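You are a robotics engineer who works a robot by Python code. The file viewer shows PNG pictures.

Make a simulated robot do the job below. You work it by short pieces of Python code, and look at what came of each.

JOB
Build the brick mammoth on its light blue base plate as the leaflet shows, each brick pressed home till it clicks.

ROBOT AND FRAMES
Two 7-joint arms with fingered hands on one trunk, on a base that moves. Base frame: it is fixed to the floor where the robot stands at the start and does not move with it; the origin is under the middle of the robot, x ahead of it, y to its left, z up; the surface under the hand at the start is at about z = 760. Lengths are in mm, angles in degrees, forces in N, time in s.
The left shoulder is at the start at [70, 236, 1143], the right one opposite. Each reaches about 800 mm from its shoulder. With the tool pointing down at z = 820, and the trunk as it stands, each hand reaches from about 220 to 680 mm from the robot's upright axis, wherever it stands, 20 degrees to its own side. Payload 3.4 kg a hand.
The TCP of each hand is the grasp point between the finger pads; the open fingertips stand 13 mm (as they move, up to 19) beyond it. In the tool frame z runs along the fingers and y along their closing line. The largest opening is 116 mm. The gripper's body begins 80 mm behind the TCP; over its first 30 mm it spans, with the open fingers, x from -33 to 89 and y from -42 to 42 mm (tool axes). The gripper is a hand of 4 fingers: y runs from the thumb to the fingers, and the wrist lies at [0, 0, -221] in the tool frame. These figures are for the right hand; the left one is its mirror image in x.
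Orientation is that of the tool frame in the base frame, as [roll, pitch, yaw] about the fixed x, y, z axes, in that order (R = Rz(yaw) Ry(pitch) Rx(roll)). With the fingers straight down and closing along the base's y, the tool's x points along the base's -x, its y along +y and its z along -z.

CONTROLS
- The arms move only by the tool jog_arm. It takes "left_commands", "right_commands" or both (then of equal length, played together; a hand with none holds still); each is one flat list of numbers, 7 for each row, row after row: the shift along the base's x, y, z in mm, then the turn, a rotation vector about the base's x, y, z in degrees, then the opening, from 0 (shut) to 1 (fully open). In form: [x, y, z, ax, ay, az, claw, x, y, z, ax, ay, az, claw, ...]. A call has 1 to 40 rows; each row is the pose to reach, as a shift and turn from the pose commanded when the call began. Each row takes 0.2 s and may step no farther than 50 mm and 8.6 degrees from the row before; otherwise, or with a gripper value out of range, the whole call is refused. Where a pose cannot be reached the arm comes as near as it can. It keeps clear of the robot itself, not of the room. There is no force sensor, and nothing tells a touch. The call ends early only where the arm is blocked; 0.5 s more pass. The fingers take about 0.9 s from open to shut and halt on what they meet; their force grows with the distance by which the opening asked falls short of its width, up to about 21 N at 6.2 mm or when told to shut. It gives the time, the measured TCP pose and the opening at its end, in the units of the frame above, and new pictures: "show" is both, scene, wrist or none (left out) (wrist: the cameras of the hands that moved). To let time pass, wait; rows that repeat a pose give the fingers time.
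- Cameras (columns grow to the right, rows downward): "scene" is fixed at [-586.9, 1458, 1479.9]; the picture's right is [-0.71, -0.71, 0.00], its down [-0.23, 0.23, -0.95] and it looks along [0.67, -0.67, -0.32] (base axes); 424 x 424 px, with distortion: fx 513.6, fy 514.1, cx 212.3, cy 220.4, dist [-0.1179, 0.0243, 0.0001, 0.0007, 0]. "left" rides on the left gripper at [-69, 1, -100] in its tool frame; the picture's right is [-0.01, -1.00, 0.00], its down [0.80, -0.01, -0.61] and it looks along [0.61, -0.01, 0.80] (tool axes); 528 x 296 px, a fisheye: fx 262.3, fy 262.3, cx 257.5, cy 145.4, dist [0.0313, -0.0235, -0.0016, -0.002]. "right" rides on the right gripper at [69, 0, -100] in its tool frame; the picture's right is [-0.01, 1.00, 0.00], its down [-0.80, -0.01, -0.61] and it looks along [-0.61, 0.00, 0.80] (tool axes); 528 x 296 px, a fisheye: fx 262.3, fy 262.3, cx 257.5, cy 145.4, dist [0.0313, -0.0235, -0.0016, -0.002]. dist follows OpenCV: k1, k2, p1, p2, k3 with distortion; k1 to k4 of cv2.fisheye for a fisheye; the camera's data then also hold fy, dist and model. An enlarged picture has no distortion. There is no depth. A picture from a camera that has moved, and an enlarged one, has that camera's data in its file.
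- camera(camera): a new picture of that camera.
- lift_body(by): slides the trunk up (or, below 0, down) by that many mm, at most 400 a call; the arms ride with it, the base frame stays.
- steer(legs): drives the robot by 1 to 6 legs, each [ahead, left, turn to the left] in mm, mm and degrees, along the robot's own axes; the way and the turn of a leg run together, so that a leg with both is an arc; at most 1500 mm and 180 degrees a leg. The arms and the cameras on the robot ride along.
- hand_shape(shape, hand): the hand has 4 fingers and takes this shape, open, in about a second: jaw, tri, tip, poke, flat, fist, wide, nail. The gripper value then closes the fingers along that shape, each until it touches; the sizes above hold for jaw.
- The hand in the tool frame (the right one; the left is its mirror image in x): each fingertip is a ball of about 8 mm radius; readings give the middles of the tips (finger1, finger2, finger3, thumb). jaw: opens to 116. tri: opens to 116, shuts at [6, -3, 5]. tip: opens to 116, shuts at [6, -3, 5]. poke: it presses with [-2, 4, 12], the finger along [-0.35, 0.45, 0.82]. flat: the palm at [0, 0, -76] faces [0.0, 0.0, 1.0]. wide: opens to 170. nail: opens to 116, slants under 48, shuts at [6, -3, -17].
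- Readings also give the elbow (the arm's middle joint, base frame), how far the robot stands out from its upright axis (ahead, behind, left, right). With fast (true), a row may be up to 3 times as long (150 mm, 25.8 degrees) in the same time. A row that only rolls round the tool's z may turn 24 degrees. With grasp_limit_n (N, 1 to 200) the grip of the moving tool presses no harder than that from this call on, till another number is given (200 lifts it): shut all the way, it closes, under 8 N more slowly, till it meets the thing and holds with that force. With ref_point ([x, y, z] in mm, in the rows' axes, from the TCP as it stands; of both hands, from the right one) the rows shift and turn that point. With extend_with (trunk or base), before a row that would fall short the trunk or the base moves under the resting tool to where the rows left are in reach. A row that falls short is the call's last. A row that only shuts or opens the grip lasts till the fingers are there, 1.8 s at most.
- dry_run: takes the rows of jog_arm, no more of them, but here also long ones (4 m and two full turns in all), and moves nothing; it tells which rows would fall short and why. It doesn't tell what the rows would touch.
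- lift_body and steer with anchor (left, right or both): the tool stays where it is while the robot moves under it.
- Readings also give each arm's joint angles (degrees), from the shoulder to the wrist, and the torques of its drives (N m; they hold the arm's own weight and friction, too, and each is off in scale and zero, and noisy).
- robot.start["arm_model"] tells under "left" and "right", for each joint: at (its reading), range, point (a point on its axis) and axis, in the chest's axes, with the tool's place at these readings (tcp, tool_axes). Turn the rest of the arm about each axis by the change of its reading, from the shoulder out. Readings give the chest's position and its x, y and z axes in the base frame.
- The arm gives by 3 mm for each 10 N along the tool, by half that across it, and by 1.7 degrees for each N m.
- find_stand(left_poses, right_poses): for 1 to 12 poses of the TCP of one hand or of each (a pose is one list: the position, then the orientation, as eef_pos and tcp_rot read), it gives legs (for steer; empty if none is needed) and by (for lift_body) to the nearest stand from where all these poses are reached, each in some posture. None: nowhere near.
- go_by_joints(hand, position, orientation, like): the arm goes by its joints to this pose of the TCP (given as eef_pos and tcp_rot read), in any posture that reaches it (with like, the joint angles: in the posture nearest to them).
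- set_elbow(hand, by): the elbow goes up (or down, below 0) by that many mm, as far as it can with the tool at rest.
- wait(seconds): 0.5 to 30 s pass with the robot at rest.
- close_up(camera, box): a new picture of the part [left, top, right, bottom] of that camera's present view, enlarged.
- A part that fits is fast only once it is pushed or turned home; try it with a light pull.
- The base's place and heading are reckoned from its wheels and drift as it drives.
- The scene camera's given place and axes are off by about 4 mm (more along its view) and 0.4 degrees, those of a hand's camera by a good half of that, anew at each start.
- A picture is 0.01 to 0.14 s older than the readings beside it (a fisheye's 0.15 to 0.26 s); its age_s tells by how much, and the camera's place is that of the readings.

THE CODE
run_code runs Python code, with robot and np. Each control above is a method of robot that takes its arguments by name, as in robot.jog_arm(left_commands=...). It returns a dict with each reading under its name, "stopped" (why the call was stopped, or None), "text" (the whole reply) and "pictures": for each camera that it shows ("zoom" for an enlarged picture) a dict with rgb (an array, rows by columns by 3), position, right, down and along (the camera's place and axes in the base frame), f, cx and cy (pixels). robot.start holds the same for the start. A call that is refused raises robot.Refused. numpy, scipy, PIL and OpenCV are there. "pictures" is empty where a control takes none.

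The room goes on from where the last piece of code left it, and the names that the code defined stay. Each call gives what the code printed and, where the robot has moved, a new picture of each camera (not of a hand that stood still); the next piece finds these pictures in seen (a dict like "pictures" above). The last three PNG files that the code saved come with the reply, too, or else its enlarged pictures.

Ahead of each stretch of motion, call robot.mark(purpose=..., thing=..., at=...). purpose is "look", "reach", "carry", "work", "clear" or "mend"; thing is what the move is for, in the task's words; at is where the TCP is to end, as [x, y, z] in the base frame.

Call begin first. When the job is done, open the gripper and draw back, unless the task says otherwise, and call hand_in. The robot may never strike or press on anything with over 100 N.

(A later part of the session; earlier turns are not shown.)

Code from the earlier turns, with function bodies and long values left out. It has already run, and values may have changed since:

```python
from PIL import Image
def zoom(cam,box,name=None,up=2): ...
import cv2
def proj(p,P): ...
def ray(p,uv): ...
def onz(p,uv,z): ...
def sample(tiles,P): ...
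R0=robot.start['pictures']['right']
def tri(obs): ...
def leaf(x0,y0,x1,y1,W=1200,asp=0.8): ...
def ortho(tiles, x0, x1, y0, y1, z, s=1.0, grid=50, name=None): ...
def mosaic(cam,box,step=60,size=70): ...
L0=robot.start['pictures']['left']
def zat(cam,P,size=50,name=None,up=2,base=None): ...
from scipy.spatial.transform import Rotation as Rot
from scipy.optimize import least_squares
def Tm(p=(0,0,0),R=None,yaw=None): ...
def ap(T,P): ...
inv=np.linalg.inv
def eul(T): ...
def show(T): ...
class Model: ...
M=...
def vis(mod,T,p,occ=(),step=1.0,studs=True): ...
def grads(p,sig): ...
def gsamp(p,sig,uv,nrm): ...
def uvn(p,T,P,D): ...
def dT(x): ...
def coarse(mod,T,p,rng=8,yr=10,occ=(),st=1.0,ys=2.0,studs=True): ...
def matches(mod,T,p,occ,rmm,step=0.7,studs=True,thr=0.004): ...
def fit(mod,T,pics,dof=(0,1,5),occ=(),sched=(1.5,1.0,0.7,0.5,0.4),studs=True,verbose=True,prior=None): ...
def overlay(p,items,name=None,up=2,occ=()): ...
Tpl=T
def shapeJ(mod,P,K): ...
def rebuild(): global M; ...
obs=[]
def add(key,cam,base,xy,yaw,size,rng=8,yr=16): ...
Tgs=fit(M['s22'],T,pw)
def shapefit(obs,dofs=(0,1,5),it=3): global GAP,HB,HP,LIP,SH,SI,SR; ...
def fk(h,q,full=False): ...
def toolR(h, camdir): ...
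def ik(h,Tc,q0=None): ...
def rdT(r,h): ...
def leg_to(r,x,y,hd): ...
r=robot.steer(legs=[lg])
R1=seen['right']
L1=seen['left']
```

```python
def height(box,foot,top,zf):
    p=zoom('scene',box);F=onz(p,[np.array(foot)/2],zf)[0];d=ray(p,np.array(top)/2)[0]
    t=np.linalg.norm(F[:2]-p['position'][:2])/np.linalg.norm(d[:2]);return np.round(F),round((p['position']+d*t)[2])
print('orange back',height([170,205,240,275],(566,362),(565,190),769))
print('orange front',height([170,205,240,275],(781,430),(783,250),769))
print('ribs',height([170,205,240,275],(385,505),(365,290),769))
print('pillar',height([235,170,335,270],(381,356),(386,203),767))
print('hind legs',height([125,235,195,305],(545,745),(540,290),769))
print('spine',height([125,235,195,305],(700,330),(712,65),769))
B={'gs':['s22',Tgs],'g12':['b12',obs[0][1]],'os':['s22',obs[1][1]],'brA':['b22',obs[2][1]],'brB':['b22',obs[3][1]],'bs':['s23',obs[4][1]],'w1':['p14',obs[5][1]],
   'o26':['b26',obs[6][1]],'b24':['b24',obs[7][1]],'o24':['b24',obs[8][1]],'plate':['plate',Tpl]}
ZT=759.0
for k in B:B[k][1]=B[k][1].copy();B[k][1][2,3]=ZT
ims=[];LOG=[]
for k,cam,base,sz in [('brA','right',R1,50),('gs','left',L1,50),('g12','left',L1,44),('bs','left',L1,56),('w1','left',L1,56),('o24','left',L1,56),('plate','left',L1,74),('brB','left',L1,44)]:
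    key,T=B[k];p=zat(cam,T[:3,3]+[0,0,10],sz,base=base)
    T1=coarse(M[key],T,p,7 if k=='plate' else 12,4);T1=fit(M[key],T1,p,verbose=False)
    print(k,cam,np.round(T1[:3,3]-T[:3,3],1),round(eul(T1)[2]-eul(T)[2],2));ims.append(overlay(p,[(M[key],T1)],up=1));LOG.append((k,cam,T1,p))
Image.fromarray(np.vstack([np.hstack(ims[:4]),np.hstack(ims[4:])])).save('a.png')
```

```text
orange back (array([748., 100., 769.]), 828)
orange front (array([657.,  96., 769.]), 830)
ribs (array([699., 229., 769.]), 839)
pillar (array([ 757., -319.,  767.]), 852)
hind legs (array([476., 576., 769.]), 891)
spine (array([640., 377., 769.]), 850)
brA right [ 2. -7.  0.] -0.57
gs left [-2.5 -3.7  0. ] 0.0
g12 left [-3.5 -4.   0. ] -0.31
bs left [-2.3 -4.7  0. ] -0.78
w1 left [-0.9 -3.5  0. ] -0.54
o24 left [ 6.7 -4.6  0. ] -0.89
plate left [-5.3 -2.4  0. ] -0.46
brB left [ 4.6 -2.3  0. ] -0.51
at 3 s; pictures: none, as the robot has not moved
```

View /workdir/runs/start0/a.png

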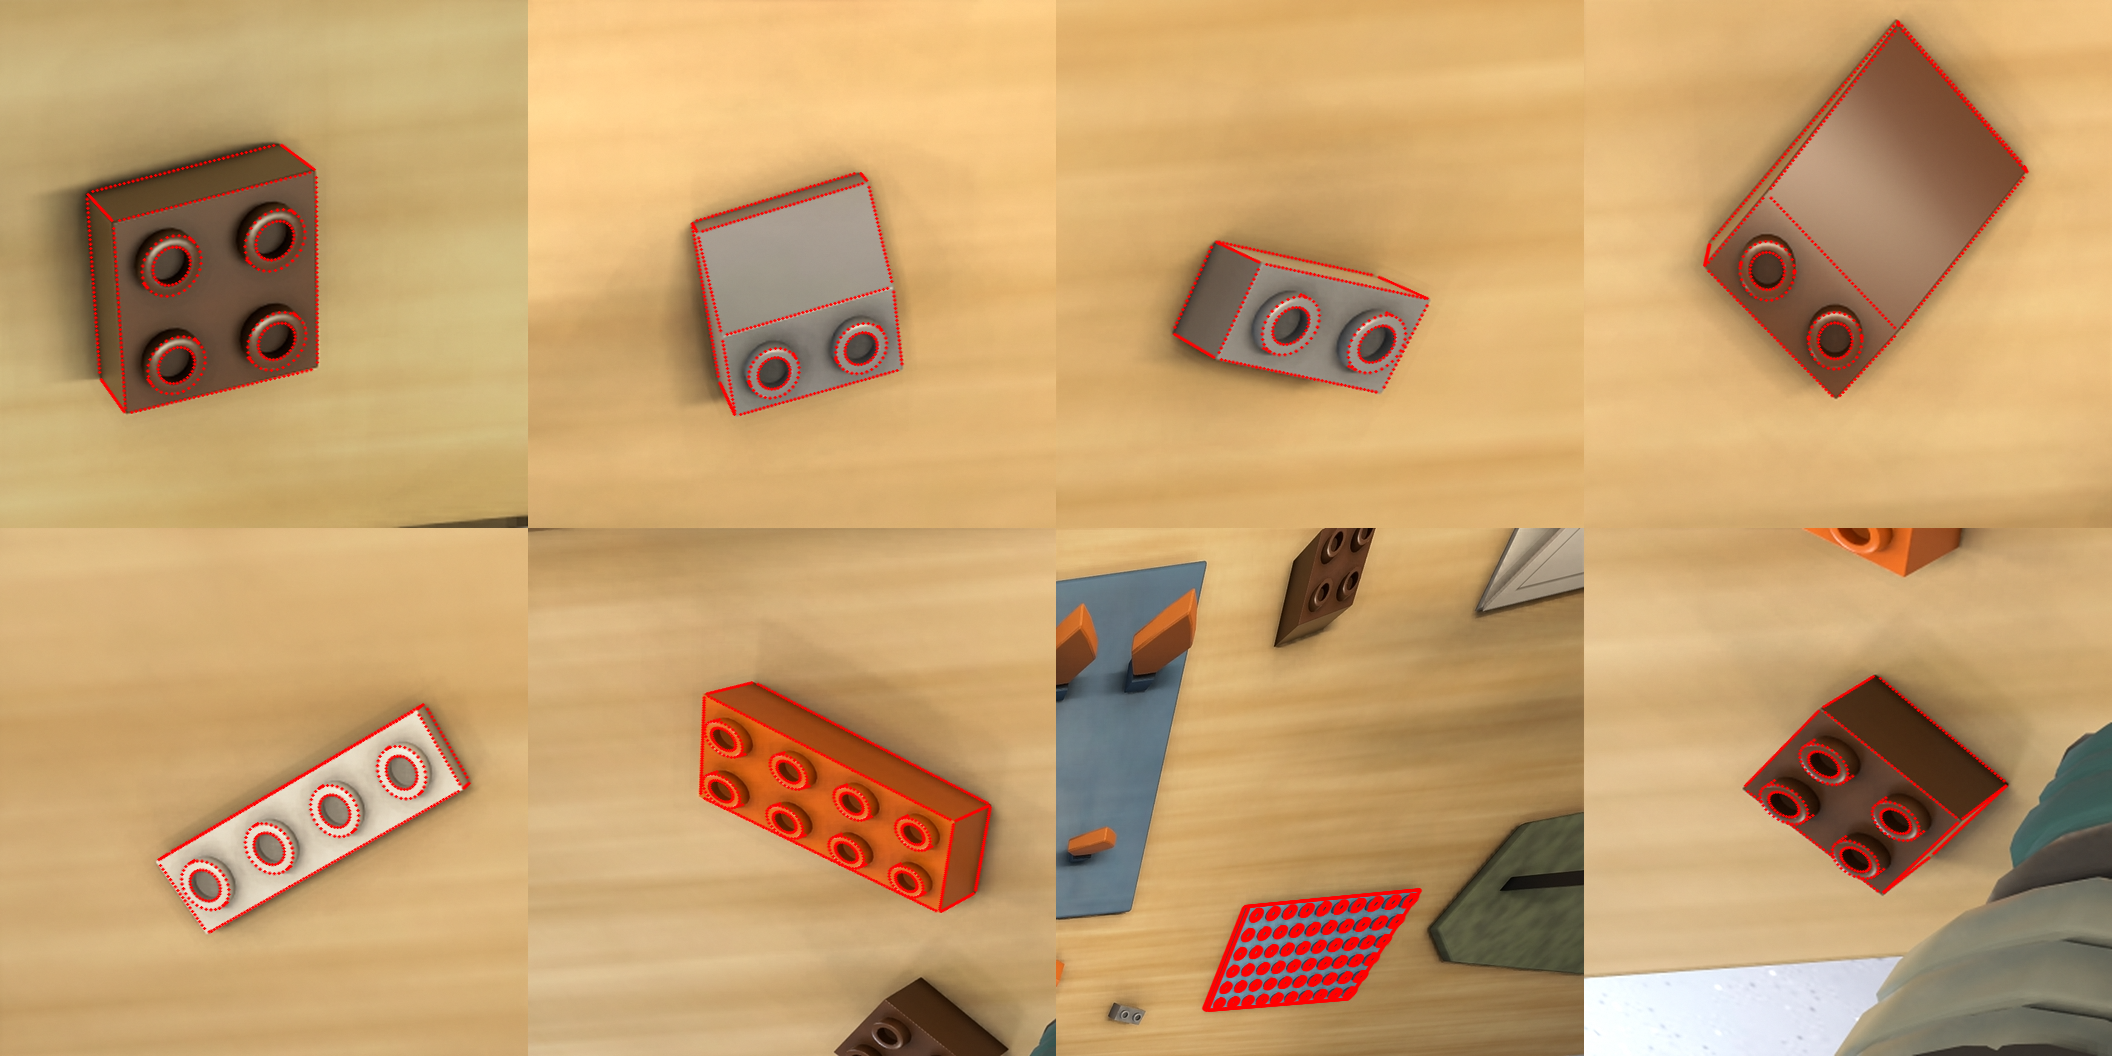

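```python
for k,cam,T1,p in LOG:B[k][1]=T1
ST8={'r':r};CLAW={'left':1.0,'right':1.0}
def cur(h):return rdT(ST8['r'],h)
def camdir(h,T=None):
    T=cur(h) if T is None else T;x=T[:3,0]*(1 if h=='right' else -1);return float(np.degrees(np.arctan2(x[1],x[0])))
def mkpath(h,wps,Rend=None,turn=None,claw=None,vmax=42,wmax=8.0,blend=30,n=None,rot_span=(0,1),claw_span=(0,1),T0=None):
    # smooth path through the waypoints (corners rounded); turn = signed yaw change
    T0=cur(h) if T0 is None else T0
    P=[T0[:3,3]]+[np.array(w,float) for w in wps];pts=[P[0]]
    for i in range(1,len(P)-1):
        a,b,c=P[i-1],P[i],P[i+1];la,lc=np.linalg.norm(a-b),np.linalg.norm(c-b)
        ra=min(blend,la*0.5);rc=min(blend,lc*0.5);A=b+(a-b)/la*ra;C=b+(c-b)/lc*rc
        for t in np.linspace(0,1,12):pts.append((1-t)**2*A+2*t*(1-t)*b+t*t*C)
    pts.append(P[-1]);pts=np.array(pts);s=np.r_[0,np.cumsum(np.linalg.norm(np.diff(pts,axis=0),axis=1))];L=s[-1]
    if Rend is None:rv_res=np.zeros(3);turn=turn or 0.0
    else:
        D=Rend@T0[:3,:3].T;y=np.degrees(np.arctan2(D[1,0],D[0,0]))
        turn=y if turn is None else y+360*round((turn-y)/360)
        rv_res=Rot.from_matrix(D@Rot.from_euler('z',-turn,degrees=True).as_matrix()).as_rotvec()
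    c0=CLAW[h];c1=c0 if claw is None else claw
    def ease(t,a=0.2):
        t=np.clip(t,0,1);v=1/(1-a)
        return np.where(t<a,v*t*t/(2*a),np.where(t>1-a,1-v*(1-t)**2/(2*a),v*(t-a/2)))
    if n is None:
        n=int(max(np.ceil(L*1.25/vmax),np.ceil((abs(turn)*1.12+np.degrees(np.linalg.norm(rv_res)))/wmax/(rot_span[1]-rot_span[0])),2))
    rows=[]
    for i in range(1,n+1):
        t=i/n;u=float(ease(t))*L;p=np.array([np.interp(u,s,pts[:,k]) for k in range(3)])
        f=float(ease((t-rot_span[0])/(rot_span[1]-rot_span[0]),0.1))
        R=Rot.from_rotvec(rv_res*f)*Rot.from_euler('z',turn*f,degrees=True)
        g=np.clip((t-claw_span[0])/(claw_span[1]-claw_span[0]),0,1)
        rows.append(list(p-P[0])+list(np.degrees(R.as_rotvec()))+[c0+(c1-c0)*g])
    return np.array(rows)
def brief(r,hs=('left',)):
    for h in hs:print(h,r[h+'_eef_pos'],r[h+'_tcp_rot'],'w',r[h+'_width'],'q',r[h+'_joint angles'],'tips',r[h+'_fingertips'])
    print('t',r['time_s'],'stopped',r['stopped'],'chest',r['chest position'])
def jog(left=None,right=None,quiet=False,**kw):
    a={}
    for h,rows in(('left',left),('right',right)):
        if rows is not None:a[h+'_commands']=[float(round(v,4)) for v in np.asarray(rows,float).ravel()]
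    r=robot.jog_arm(**a,**kw);ST8['r']=r
    for h,rows in(('left',left),('right',right)):
        if rows is not None:CLAW[h]=float(np.asarray(rows)[-1][6])
    if not quiet:brief(r,[h for h in('left','right') if h+'_commands' in a])
    return r
def dry(left=None,right=None):
    a={h+'_commands':[float(v) for v in np.asarray(rows,float).ravel()] for h,rows in(('left',left),('right',right)) if rows is not None}
    t=robot.dry_run(**a)['text'];print(t);return t
TA=B['brA'][1];cd=eul(TA)[2]+90;print(show(TA))
pre=TA[:3,3]+[0,0,75]
Lr=mkpath('left',[[700,40,960],pre+[0,0,60],pre],toolR('left',cd),claw=0.5,blend=60)
Rr=mkpath('right',[[690,-500,1000]],toolR('right',-69.9),n=len(Lr))
print(len(Lr));dry(Lr,Rr)
```

```text
([820.67, -2.57, 759.0], [0.0, 0.0, 28.55])
15
every row is in reach
left fingertips at the last pose, as now bent (base frame): [[754.0, -18.0, 829.0], [772.0, -51.0, 828.0], [888.0, 12.0, 828.0], [870.0, 46.0, 828.0]]
right fingertips at the last pose, as now bent (base frame): [[634.0, -542.0, 996.0], [621.0, -506.0, 996.0], [745.0, -461.0, 996.0], [758.0, -496.0, 996.0]]
at 3 s; pictures: scene
```

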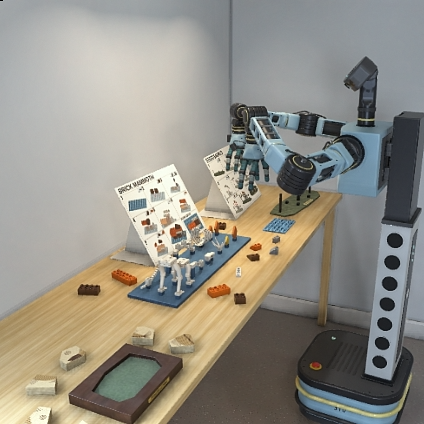

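```python
robot.mark(purpose='reach',thing='brown 2x2 brick',at=list(TA[:3,3]+[0,0,18]))
r=robot.hand_shape(shape='tri',hand='left');ST8['r']=r;brief(r)
r=jog(Lr,Rr)
```

```text
left [511.0, 158.5, 1046.3] [-179.9, -0.1, -164.9] w 116.0 q [49.4, 82.5, -21.7, 127.5, -76.2, 114.9, -45.0] tips [[-18.9, 65.8, 4.8], [19.0, 66.2, 5.1], [18.8, -66.4, 6.0], [-18.6, -65.5, 5.3]]
t 4.0 stopped None chest [275.6, -249.4, 1144.1]
left [820.7, -3.7, 832.5] [179.9, 0.3, -61.6] w 57.8 q [74.8, 11.5, -78.1, 50.9, -107.1, 87.3, 51.6] tips [[-18.9, 37.2, 4.7], [18.7, 37.1, 4.9], [19.1, -37.2, 6.1], [-19.1, -37.1, 5.5]]
right [689.2, -501.1, 1002.2] [180.0, 0.4, -69.8] w 115.5 q [87.9, 92.8, -71.3, 129.7, -78.9, 102.4, 33.2] tips [[18.9, 66.9, 5.0], [-19.5, 65.5, 5.4], [-19.5, -65.9, 5.0], [20.3, -66.2, 4.8]]
t 8.2 stopped None chest [276.0, -251.4, 1143.6]
at 8 s; pictures: scene, right, left
```

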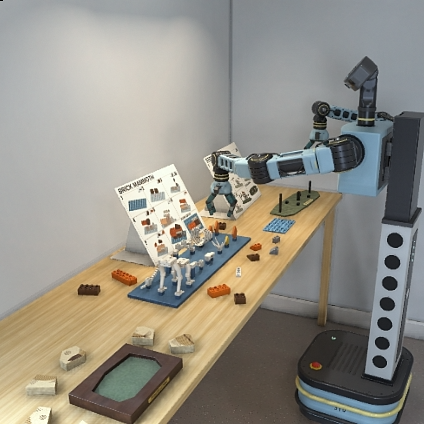

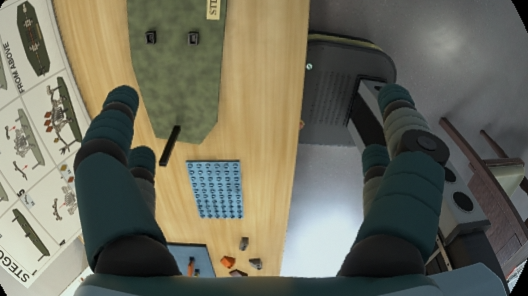

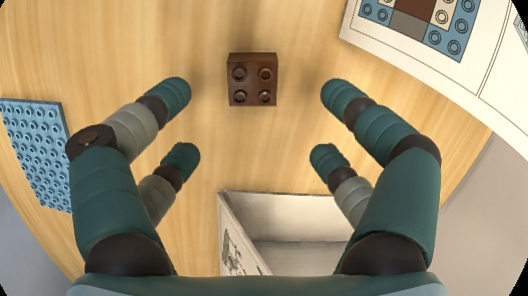

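```python
print(r['left_shape'])
Lp=seen['left']
def locate(k,cam='left',size=None,rng=6,yr=4,dof=(0,1,5),name='a.png',base=None,occ=(),T=None):
    key,T0=B[k];T=T0 if T is None else T
    base=base if base is not None else robot.camera(camera=cam)['pictures'][cam]
    m=M[key]
    if size is None:size=int(np.clip((2*np.hypot(m.a,m.b)+20)*base['f']/np.linalg.norm(T[:3,3]-base['position']),44,250))
    p=zat(cam,ap(T,[0,0,m.h/2]),size,base=base);p['tool']=cur(cam) if cam!='scene' else None
    if rng:T=coarse(m,T,p,rng,yr,occ)
    T1=fit(m,T,p,dof=dof,occ=occ)
    if name:overlay(p,[(m,T1)],name,occ=occ)
    LOG.append((k,cam,T1,p));return T1
T1=locate('brA');T2=fit(M['b22'],T1,LOG[-1][3],dof=range(6))
zoom('scene',[270,170,345,245],'b.png')
zoom('left',[130,50,370,230],'c.png')
```

```text
tri
fit ([816.96, -4.57, 759.0], [0.0, 0.0, 29.0]) n 524 med px 0.74
fit ([816.62, -4.21, 760.35], [-0.14, 0.28, 28.79]) n 522 med px 0.57
at 8 s; pictures: a.png, b.png, c.png
```

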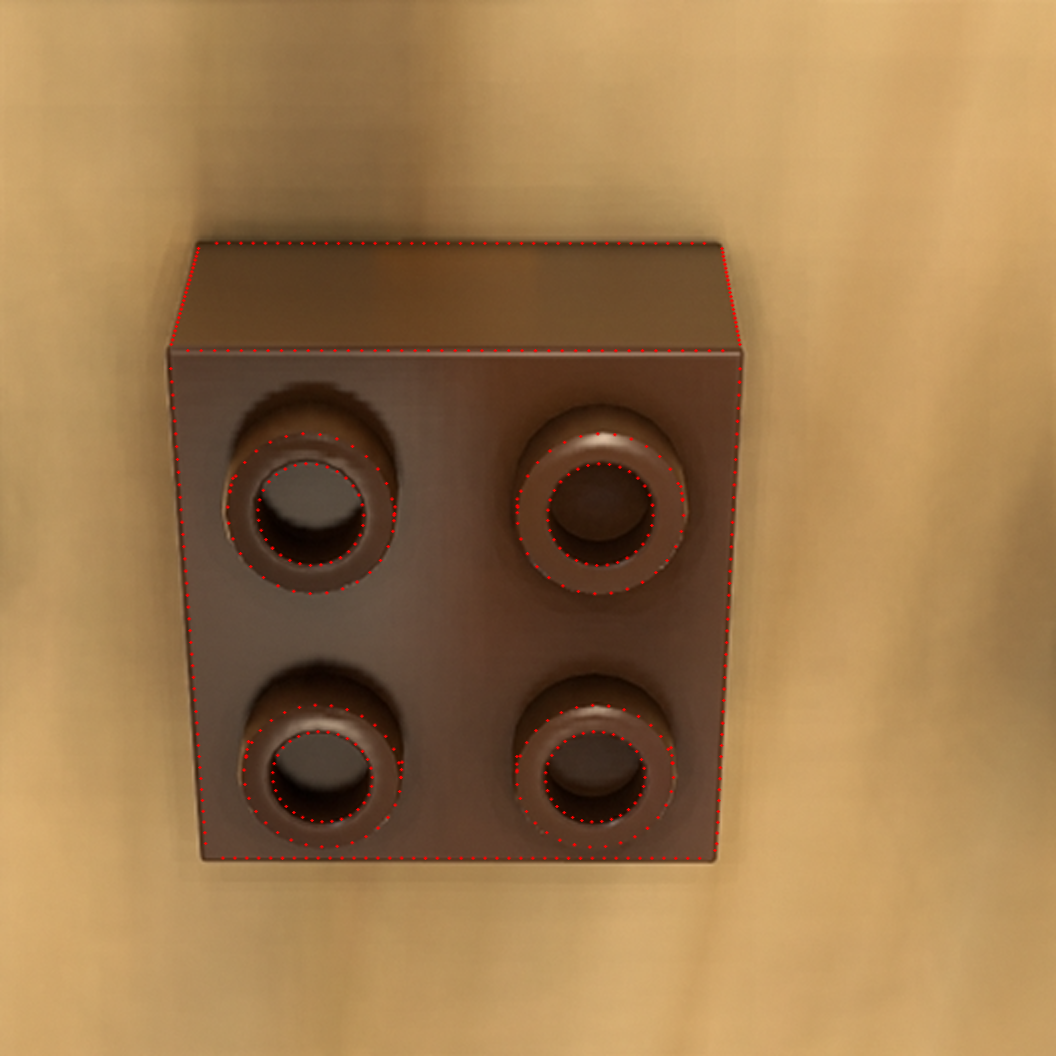

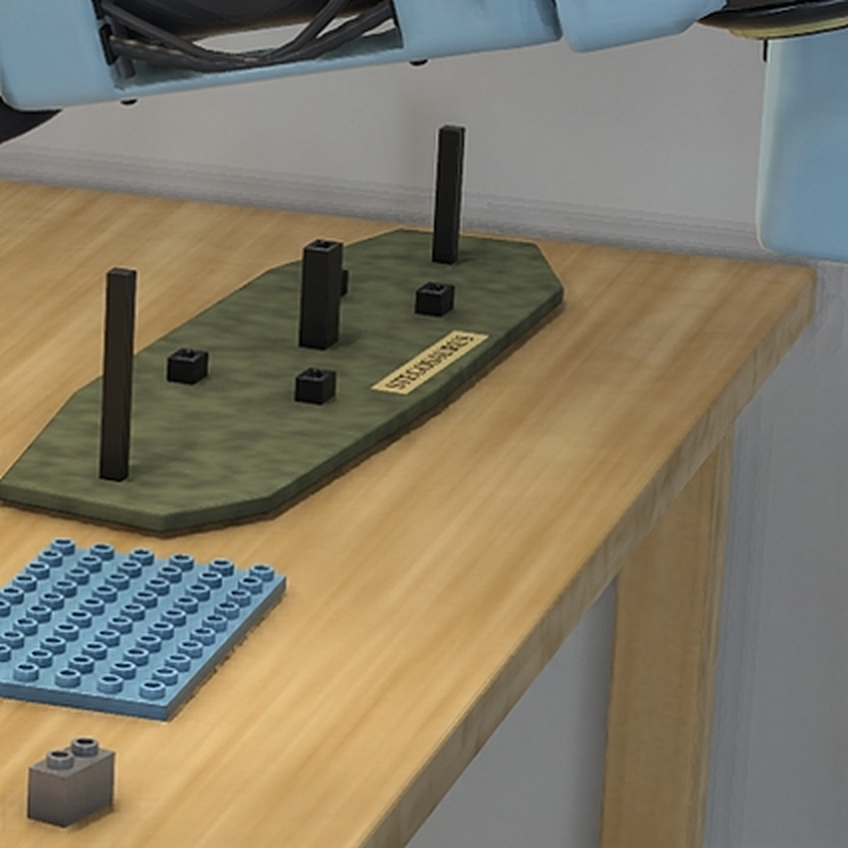

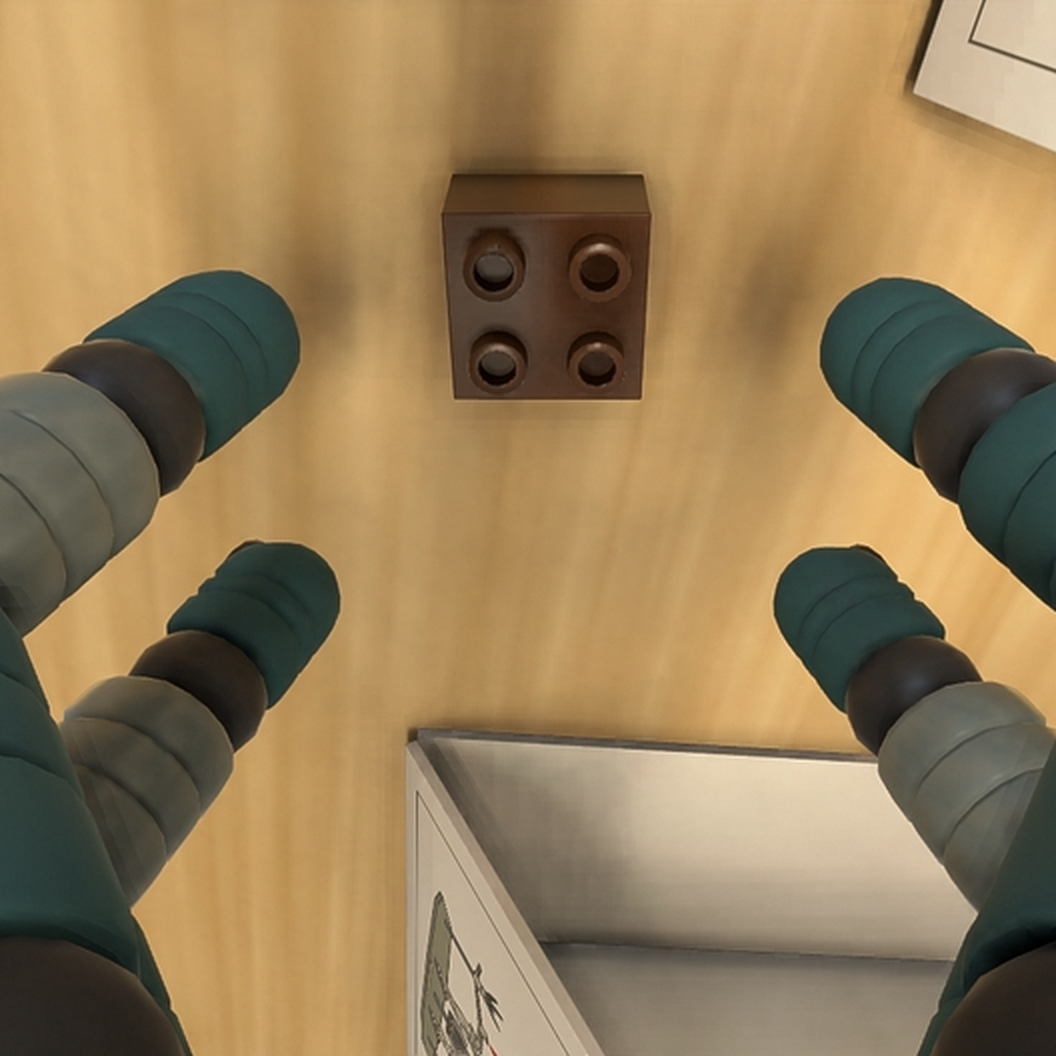

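```python
def camT(p):return Tm(p['position'],R=Rot.from_matrix(np.c_[p['right'],p['down'],p['along']]).as_matrix())
def withT(p,T):
    q=dict(p);q['position']=T[:3,3];q['right'],q['down'],q['along']=T[:3,0],T[:3,1],T[:3,2];return q
def circ(p,c,rad,n=60):
    d=c-p['position'];L=np.linalg.norm(d);d/=L;u=np.cross(d,[0,0,1.]);u/=np.linalg.norm(u);v=np.cross(d,u)
    a=np.linspace(0,2*np.pi,n,endpoint=False);k=rad/L
    return proj(p,c-d*rad*k+rad*np.sqrt(1-k*k)*(np.cos(a)[:,None]*u+np.sin(a)[:,None]*v))
Tt=cur('left');print(show(inv(Tt)@camT(Lp)))
tips=ap(Tt,np.array(r['left_fingertips']));ims=[];tz=[]
for c in tips:
    p=zat('left',c,70,base=Lp);im=p['rgb'].copy();tz.append(p)
    for u,v in circ(p,c,8):cv2.circle(im,(int(u),int(v)),1,(255,0,0),-1)
    ims.append(im)
Image.fromarray(np.vstack([np.hstack([ims[0],ims[3]]),np.hstack([ims[1],ims[2]])])).save('a.png')
Tp2=locate('plate',size=130,name='b.png',dof=(0,1,2,5))
```

```text
([-70.32, 1.43, -99.73], [-37.55, 0.04, -90.61])
fit ([658.06, -189.53, 761.55], [0.0, 0.0, -70.11]) n 4098 med px 0.47
at 8 s; pictures: a.png, b.png
```

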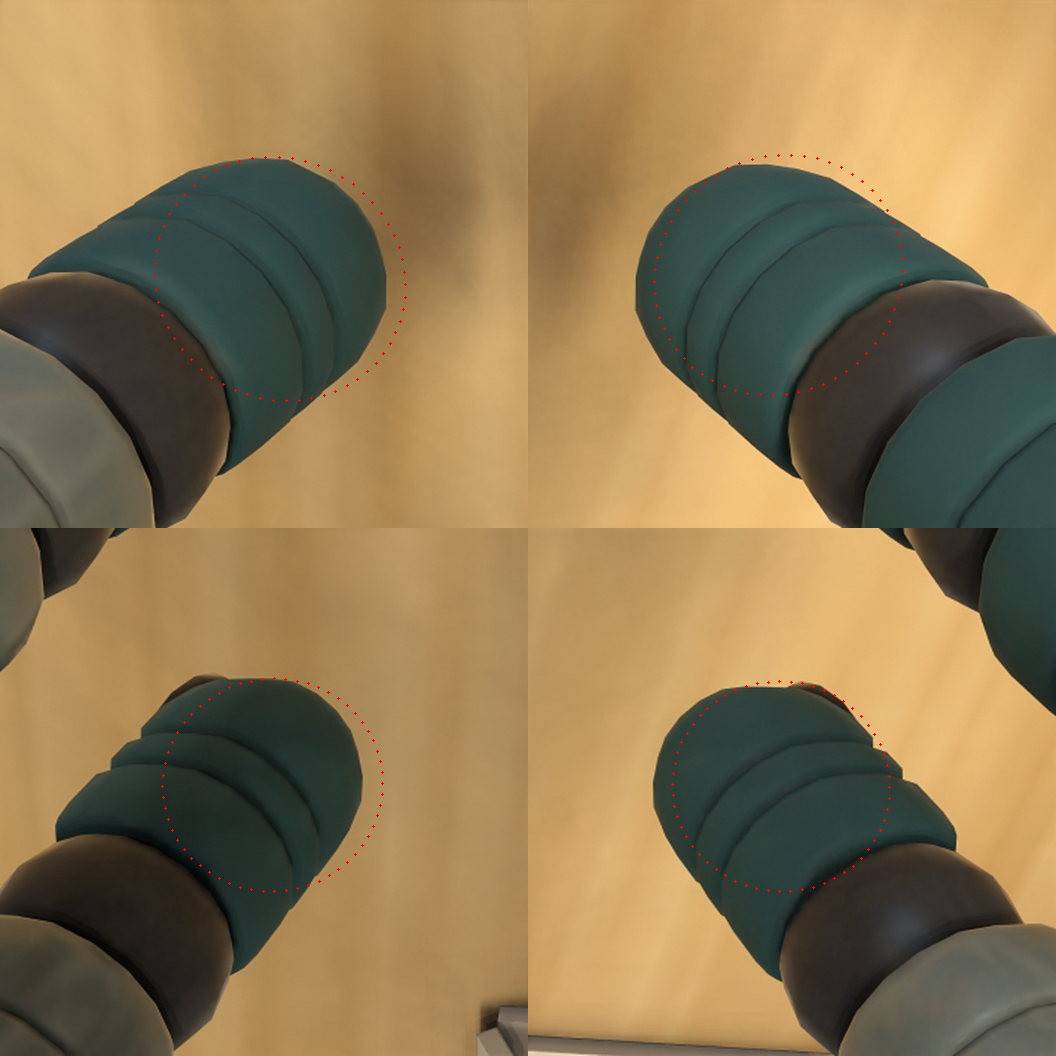

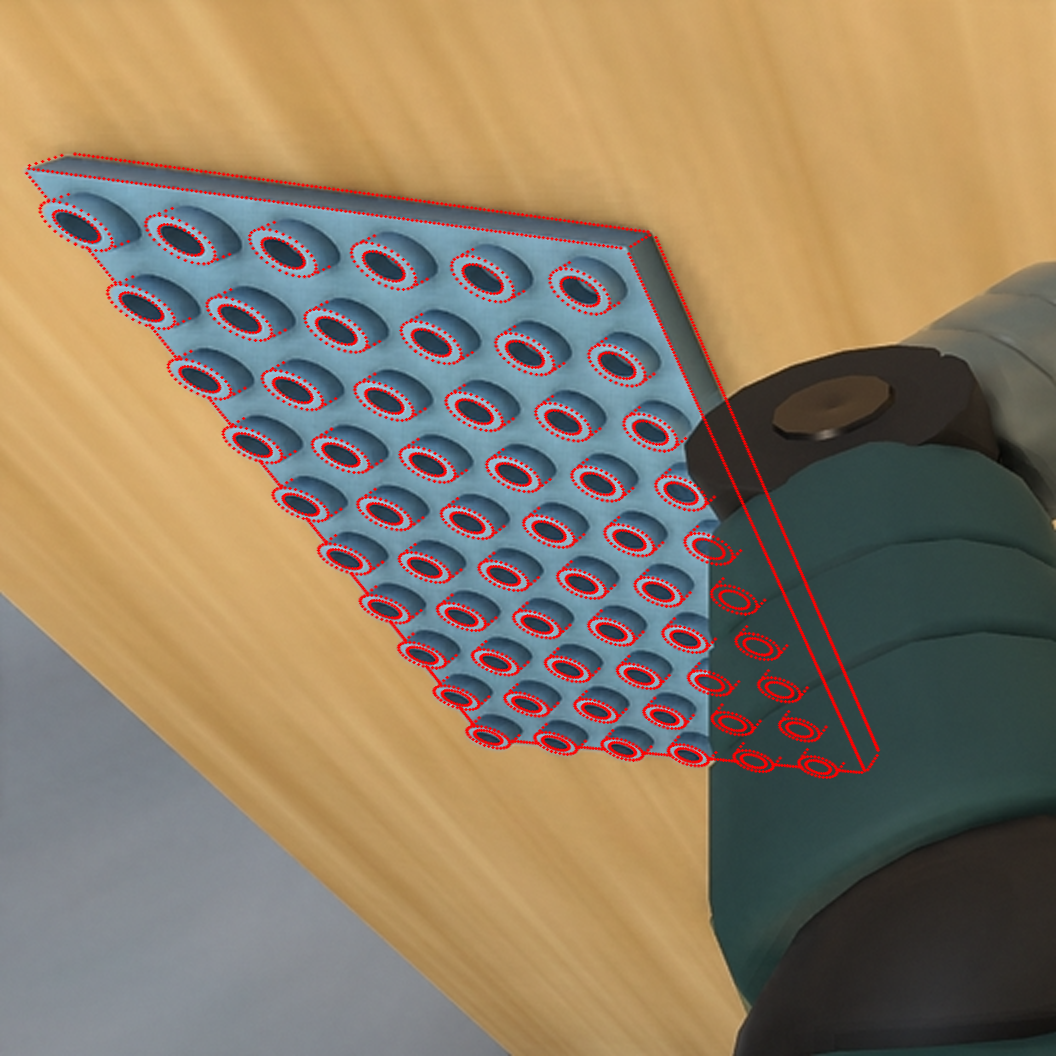

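```python
print(show(inv(rdT(robot.start,'left'))@camT(L0)),show(inv(rdT(robot.start,'right'))@camT(R0)))
c=robot.camera(camera='left');print([k for k in c.keys()]);print(c['text'])
print(show(camT(c['pictures']['left'])),show(camT(Lp)),show(camT(tz[0])))
MOUNT={'left':inv(rdT(robot.start,'left'))@camT(L0),'right':inv(rdT(robot.start,'right'))@camT(R0)}
print(show(camT(Lp)@inv(MOUNT['left'])),show(cur('left')))
print(show(camT(L1)@inv(MOUNT['left'])))
```

```text
([-68.42, 0.82, -99.92], [-37.33, 0.1, -90.61]) ([69.43, 0.5, -100.72], [-37.26, 0.09, 90.44])
['stopped', 'text', 'taken', 'pictures']
taken
([786.4, 57.1, 932.6], [142.75, 0.06, 29.01]) ([786.4, 57.1, 932.6], [142.75, 0.06, 29.01]) ([786.4, 57.1, 932.6], [142.75, 0.06, 29.01])
([819.36, -2.72, 832.59], [179.84, 0.07, -61.6]) ([820.7, -3.7, 832.5], [179.9, 0.3, -61.6])
([510.73, 159.35, 1044.82], [179.93, -0.11, -164.9])
at 8 s; pictures: none, as the robot has not moved
```

```python
Rn=Rot.from_euler('xyz',[-37.42,0.07,-90.61],degrees=True).as_matrix()
C={'left':Tm([-70.4,0.2,-99.6],R=Rn),'right':Tm([69,0,-100],R=MOUNT['right'][:3,:3])}
tipsN=np.array([[-19,37.1,5],[19,37.1,5],[19,-37.1,5.5],[-19,-37.1,5.3]])
def tipfit(tz,tipsN,Cc):
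    for it in range(4):
        ms=[]
        for p0,c in zip(tz,tipsN):
            p=withT(p0,Cc);uv=circ(p,c,8,120);ctr=proj(p,c)[0];n=uv-ctr;n/=np.linalg.norm(n,axis=1,keepdims=True)
            d=np.array([np.sign(c[1])*0.8,-0.6]);ok=(n@d)>0.35
            o=np.linspace(-12,12,49);G=gsamp(p,1.2,uv[:,None]+o[None,:,None]*n[:,None],n[:,None]);q=uv+o[G.argmax(1)][:,None]*n
            ms.append((p0,c,ok,q,n))
        def res(x):
            C1=Cc.copy();C1[:3,3]+=x[:3]
            return np.concatenate([((circ(withT(p0,C1),c,8+x[3],120)-q)*n).sum(1)[ok] for p0,c,ok,q,n in ms])
        s=least_squares(res,np.zeros(4),loss='soft_l1');Cc=Cc.copy();Cc[:3,3]+=s.x[:3]
    print(Cc[:3,3],'dr',s.x[3],np.std(s.fun));return Cc
C['left']=tipfit(tz,tipsN,C['left'])
def base(h):
    p=robot.camera(camera=h)['pictures'][h]
    return withT(p,cur(h)@C[h])
def zpic(h,P,size,b=None):
    b=base(h) if b is None else b
    return withT(zat(h,P,int(size),base=b),camT(b))
def locate(k,cam='left',size=None,rng=6,yr=4,dof=(0,1,2,5),name='a.png',occ=(),T=None,ctr=None):
    key,T0=B[k];T=T0 if T is None else T;b=base(cam);m=M[key]
    if size is None:size=int(np.clip((2*np.hypot(m.a,m.b)+20)*b['f']/np.linalg.norm(T[:3,3]-b['position']),44,250))
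    p=zpic(cam,ap(T,[0,0,m.h/2]) if ctr is None else ctr,size,b);p['tool']=cur(cam)
    if rng:T=coarse(m,T,p,rng,yr,occ)
    T1=fit(m,T,p,dof=dof,occ=occ)
    if name:overlay(p,[(m,T1)],name,occ=occ)
    LOG.append((k,cam,T1,p));return T1
TA=locate('brA',T=T1,name=None);print(show(inv(cur('left'))@TA))
Tp2=locate('plate',T=Tp2,size=130,name=None,dof=range(6))
```

```text
[-7.07217989e+01 -2.39653286e-02 -1.01463563e+02] dr -0.3945221110524365 2.0063262091224994
fit ([817.68, -2.66, 762.16], [0.0, 0.0, 28.89]) n 522 med px 0.51
([-1.98, 2.04, 70.36], [179.7, 0.1, -90.49])
fit ([658.48, -189.05, 762.23], [-0.24, -0.18, -69.9]) n 4029 med px 0.4
at 8 s; pictures: 161_zoom.png, 163_zoom.png
```

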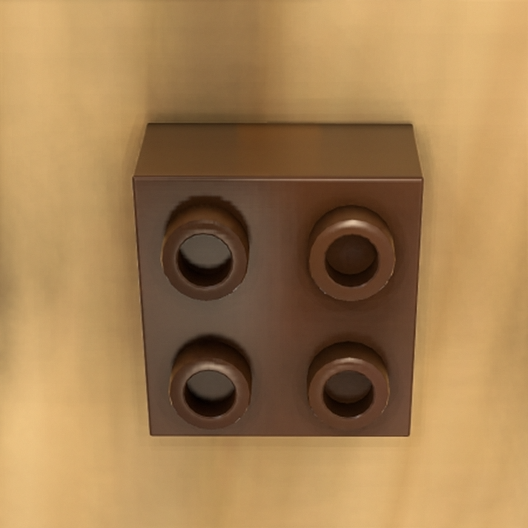

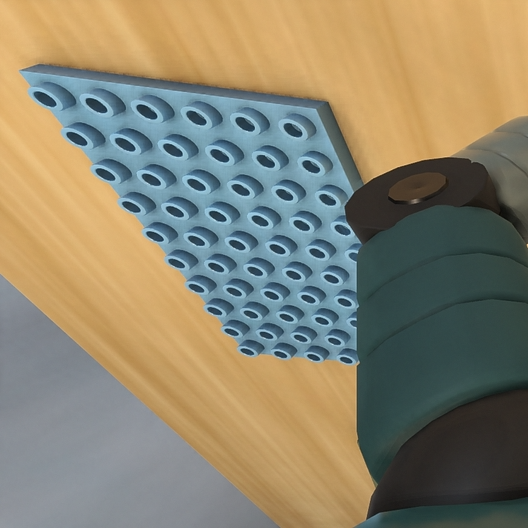

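```python
C['left'][:3,3]=[-70.4,0.05,-100.0]
TA=locate('brA',T=TA,name=None,rng=0)
ZT=TA[2,3]
cd=eul(TA)[2]+90
rows=mkpath('left',[TA[:3,3]+[0,0,20]],toolR('left',cd),claw=0.42,vmax=22)
r=jog(rows)
```

```text
fit ([817.73, -2.96, 760.73], [0.0, 0.0, 28.81]) n 525 med px 0.55
left [816.4, -2.8, 781.3] [180.0, -0.2, -60.9] w 47.9 q [70.5, 10.1, -79.7, 47.1, -108.5, 81.4, 50.4] tips [[-18.7, 32.5, 4.1], [19.0, 31.7, 3.5], [20.0, -31.6, 3.9], [-18.8, -31.9, 5.3]]
t 9.3 stopped None chest [276.1, -251.6, 1143.6]
at 9 s; pictures: scene, left, 165_zoom.png
```

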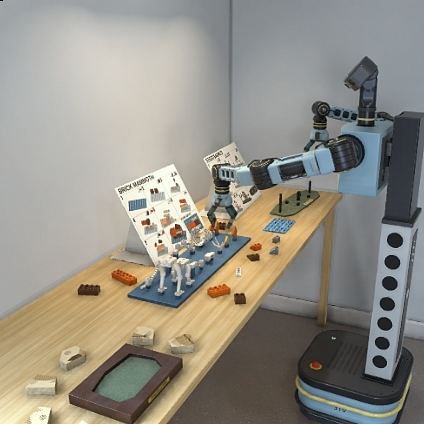

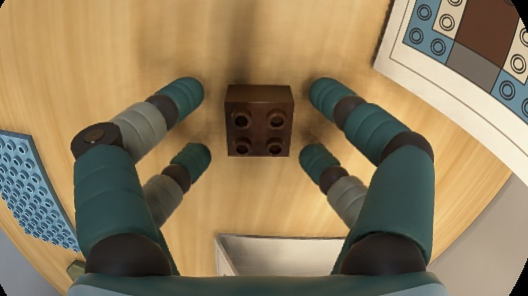

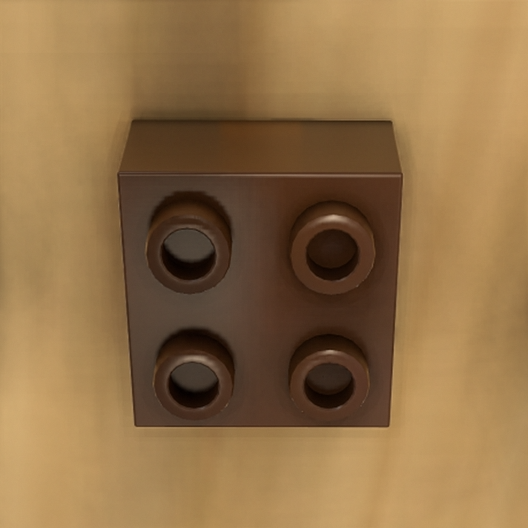

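```python
TA=locate('brA',T=TA,rng=3,yr=2);print(show(inv(cur('left'))@TA))
```

```text
fit ([817.76, -2.13, 759.11], [0.0, 0.0, 28.98]) n 516 med px 0.42
([0.0, -1.51, 22.19], [-179.8, -0.0, -89.88])
at 9 s; pictures: a.png
```

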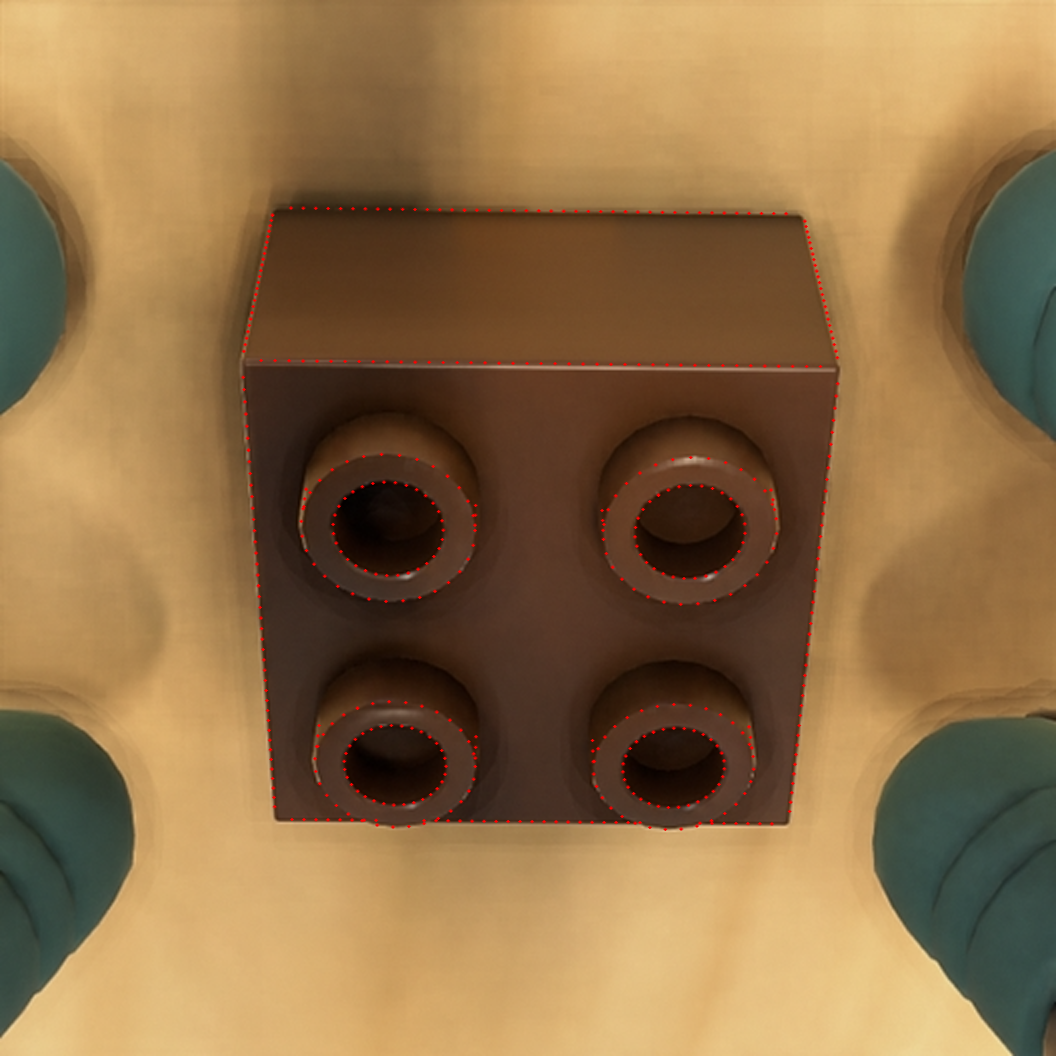

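```python
d=TA[:3,3]+[0,0,19.3]-cur('left')[:3,3]
r=jog([list(d)+[0,0,0,0.36],list(d)+[0,0,0,0.0]])
```

```text
left [817.1, -1.3, 777.7] [180.0, -0.2, -60.9] w 19.9 q [70.3, 9.5, -79.8, 45.7, -108.6, 80.9, 49.7] tips [[-18.6, 9.5, 0.3], [20.0, 9.1, 0.2], [18.8, -9.8, 1.3], [-18.8, -12.6, 2.9]]
t 10.9 stopped None chest [276.1, -251.6, 1143.6]
at 11 s; pictures: scene, left
```

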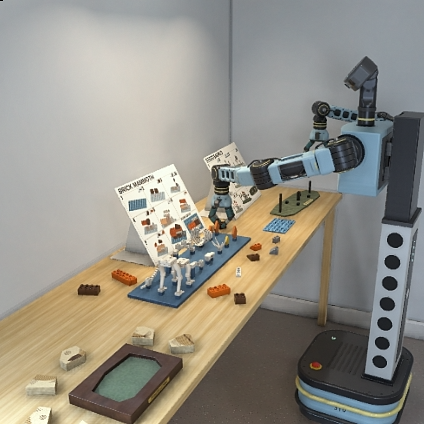

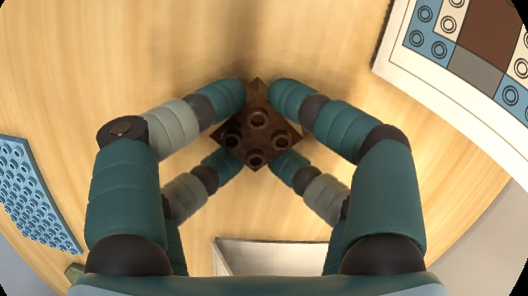

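```python
TA2=locate('brA',T=TA,rng=3,yr=4,dof=range(6),size=110);print(show(inv(cur('left'))@TA2));print(r['text'])
```

```text
fit ([818.6, -4.41, 759.48], [0.07, -3.8, 35.36]) n 382 med px 0.9
([3.39, 0.2, 18.23], [-179.73, 3.82, -96.25])
time_s: 10.9
left_eef_pos: [817.1, -1.3, 777.7]
left_tcp_rot: [180.0, -0.2, -60.9]
left_width: 19.9
left_shape: tri
left_fingertips: [[-18.6, 9.5, 0.3], [20.0, 9.1, 0.2], [18.8, -9.8, 1.3], [-18.8, -12.6, 2.9]]
left_joint angles: [70.3, 9.5, -79.8, 45.7, -108.6, 80.9, 49.7]
left_joint torques: [11.28, -0.2, 4.63, 1.65, -0.05, -0.01, 0.06]
left_elbow: [523.2, 80.0, 1057.8]
right_eef_pos: [689.3, -501.1, 1002.1]
right_tcp_rot: [179.9, 0.4, -69.8]
right_width: 115.5
right_shape: jaw
right_fingertips: [[18.9, 66.9, 5.0], [-19.5, 65.5, 5.4], [-19.5, -65.9, 5.0], [20.3, -66.2, 4.8]]
right_joint angles: [87.9, 92.7, -71.3, 129.7, -78.9, 102.4, 33.2]
right_joint torques: [4.19, 0.76, 5.16, -0.27, -0.09, 0.09, 0.14]
right_elbow: [489.6, -722.8, 1155.9]
left joints allow a turn about the tool's z of: [220.0, -120.0]
trunk travel left (down, up): [-650.0, 290.0]
robot x, y, heading: [274.4, -254.5, 15.1]
stands out: [650.0, 263.0, 323.0, 577.0]
chest position: [276.1, -251.6, 1143.6]
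chest axes: [[0.9653, 0.2612, -0.0026], [-0.2612, 0.9653, 0.0012], [0.0028, -0.0005, 1.0]]
at 11 s; pictures: a.png
```

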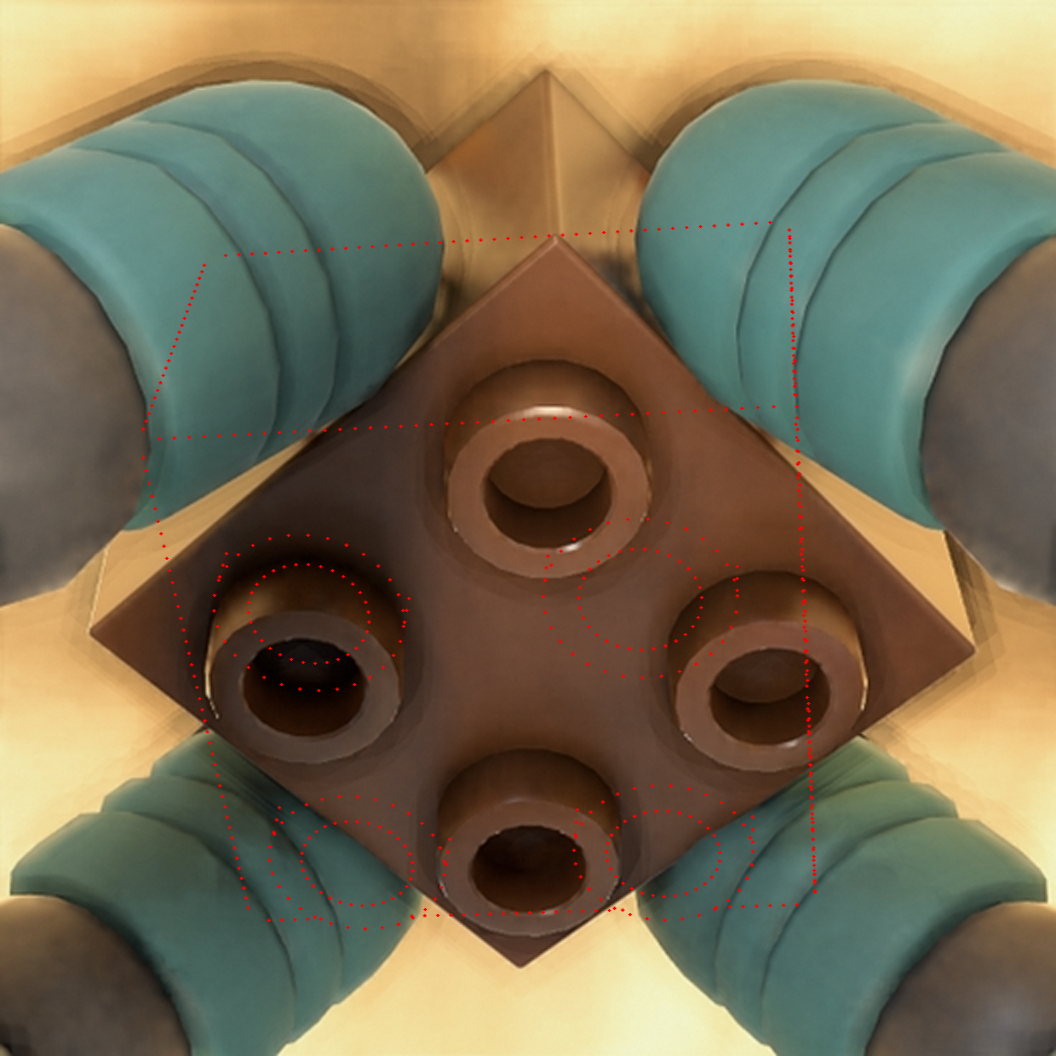

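```python
def addmask(p):
    im=cv2.GaussianBlur(p['rgb'],(0,0),1.5).astype(float);R_,G_,B_=im[...,0],im[...,1],im[...,2]
    m=((G_-R_)>0.12*G_)&((B_-G_)<0.07*G_)
    m=cv2.morphologyEx(m.astype(np.uint8),cv2.MORPH_OPEN,np.ones((9,9),np.uint8))
    p['mask']=cv2.dilate(m,np.ones((11,11),np.uint8))>0;return p
_zp=zpic
def zpic(h,P,size,b=None):return addmask(_zp(h,P,size,b))
TA2=locate('brA',T=TA@Tm(yaw=45),rng=3,yr=6,dof=range(6),size=120);G=inv(cur('left'))@TA2;print(show(G))
```

```text
fit ([816.96, -1.08, 760.92], [0.75, 1.18, 72.16]) n 458 med px 0.38
([-0.32, 0.01, 16.78], [-179.1, -1.04, -133.06])
at 11 s; pictures: a.png
```

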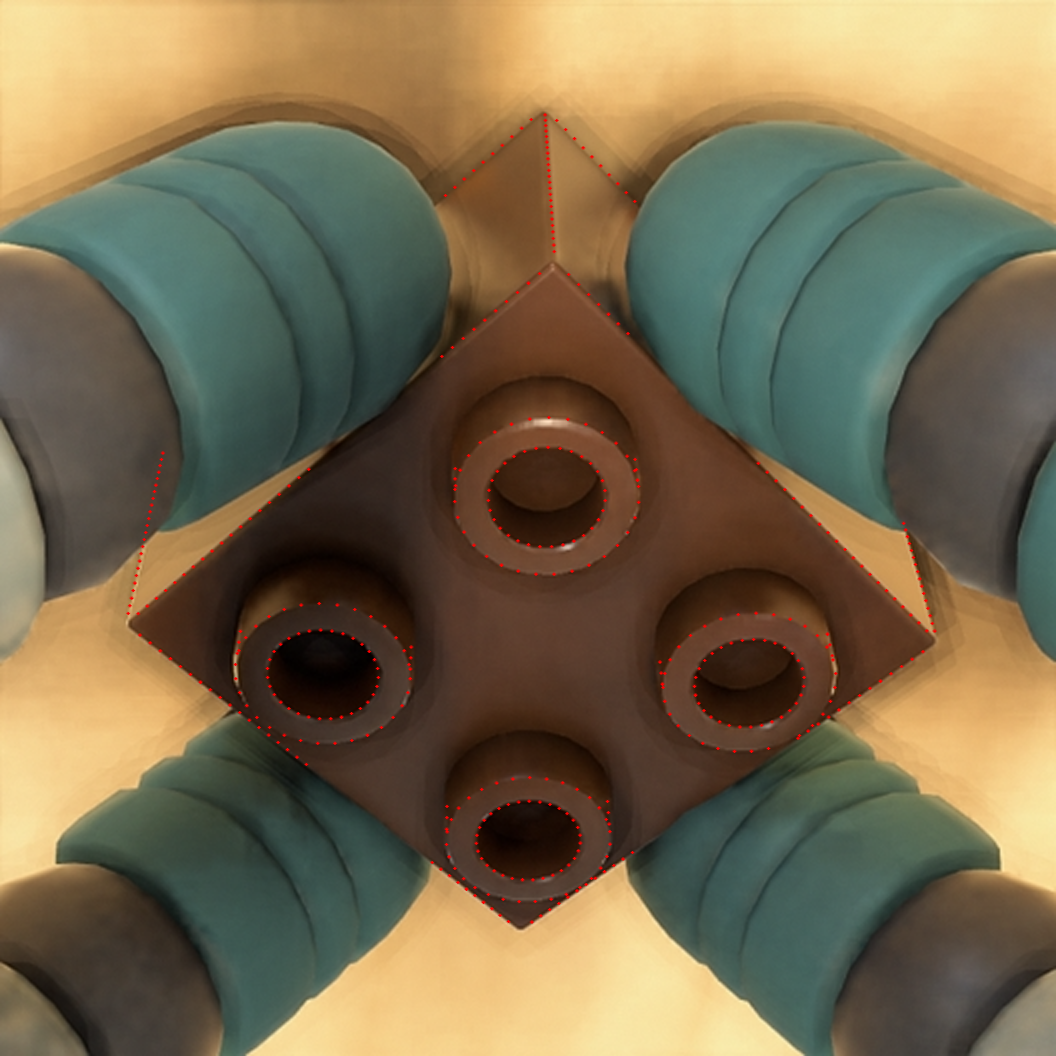

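```python
HB=19.2;HP=6.4;HBv=M['b22'].h
PL=Tm([658.4,-189.2,760.0],yaw=-69.95);B['plate'][1]=PL
TG={'brA':Tm([-32,0,6.4]),'brB':Tm([16,0,6.4]),'gs':Tm([64,0,6.4]),'g12':Tm([56,0,25.6]),'b24':Tm([16,0,25.6],yaw=90),'o24':Tm([-32,0,25.6]),
    'w1':Tm([32,24,44.8]),'w2':Tm([32,-24,44.8]),'o26':Tm([16,0,44.8]),'os':Tm([-48,0,44.8],yaw=180),'bs':Tm([40,0,64.0])}
def tooltarget(k,G,cd,up=0,sym=(0,90,180,270),h='left',PLt=None):
    P_=PL if PLt is None else PLt
    c=[P_@Tm([0,0,up])@TG[k]@Tm(yaw=s)@inv(G) for s in sym]
    e=[abs((camdir(h,T)-cd+180)%360-180) for T in c];i=int(np.argmin(e));return c[i],sym[i]
Tt,sy=tooltarget('brA',G,65,up=13);print(show(Tt),sy,camdir('left',Tt))
robot.mark(purpose='carry',thing='brown 2x2 brick',at=list(Tt[:3,3]-[0,0,13]))
p0=cur('left')[:3,3]
rows=mkpath('left',[p0+[0,0,75],Tt[:3,3]+[0,0,55],Tt[:3,3]],Tt[:3,:3],vmax=36,blend=45,rot_span=(0.12,0.9))
print(len(rows));r=jog(rows)
```

```text
([646.94, -159.3, 796.18], [-178.63, 0.06, -113.01]) 90 66.99423225113905
12
left [648.3, -159.3, 796.8] [-178.6, -0.1, -113.0] w 0.2 q [67.4, 18.0, -89.5, 101.1, -113.4, 86.7, 45.3] tips [[-18.9, 6.0, 4.4], [19.3, 5.0, 4.2], [19.0, -5.0, 4.4], [-18.7, -4.1, 4.4]]
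t 13.9 stopped None chest [275.6, -251.8, 1143.6]
at 14 s; pictures: scene, left
```

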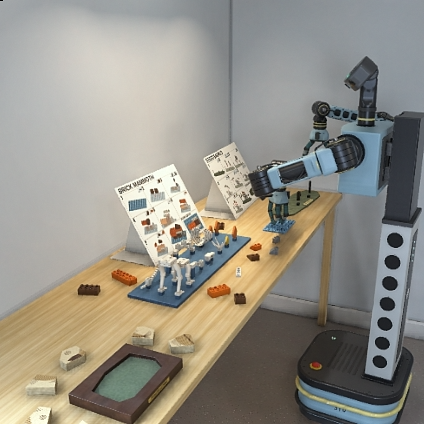

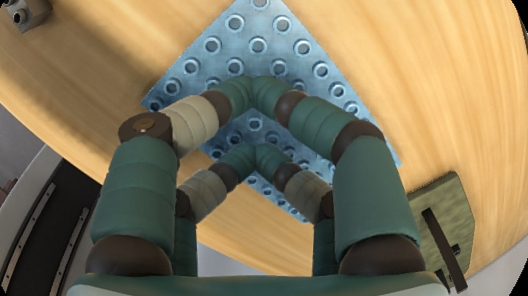

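```python
zoom('scene',[195,180,305,290],'a.png')
zoom('right',[120,130,300,296],'b.png')
zoom('left',[378,0,528,150],'c.png')
```

```text
at 14 s; pictures: a.png, b.png, c.png
```

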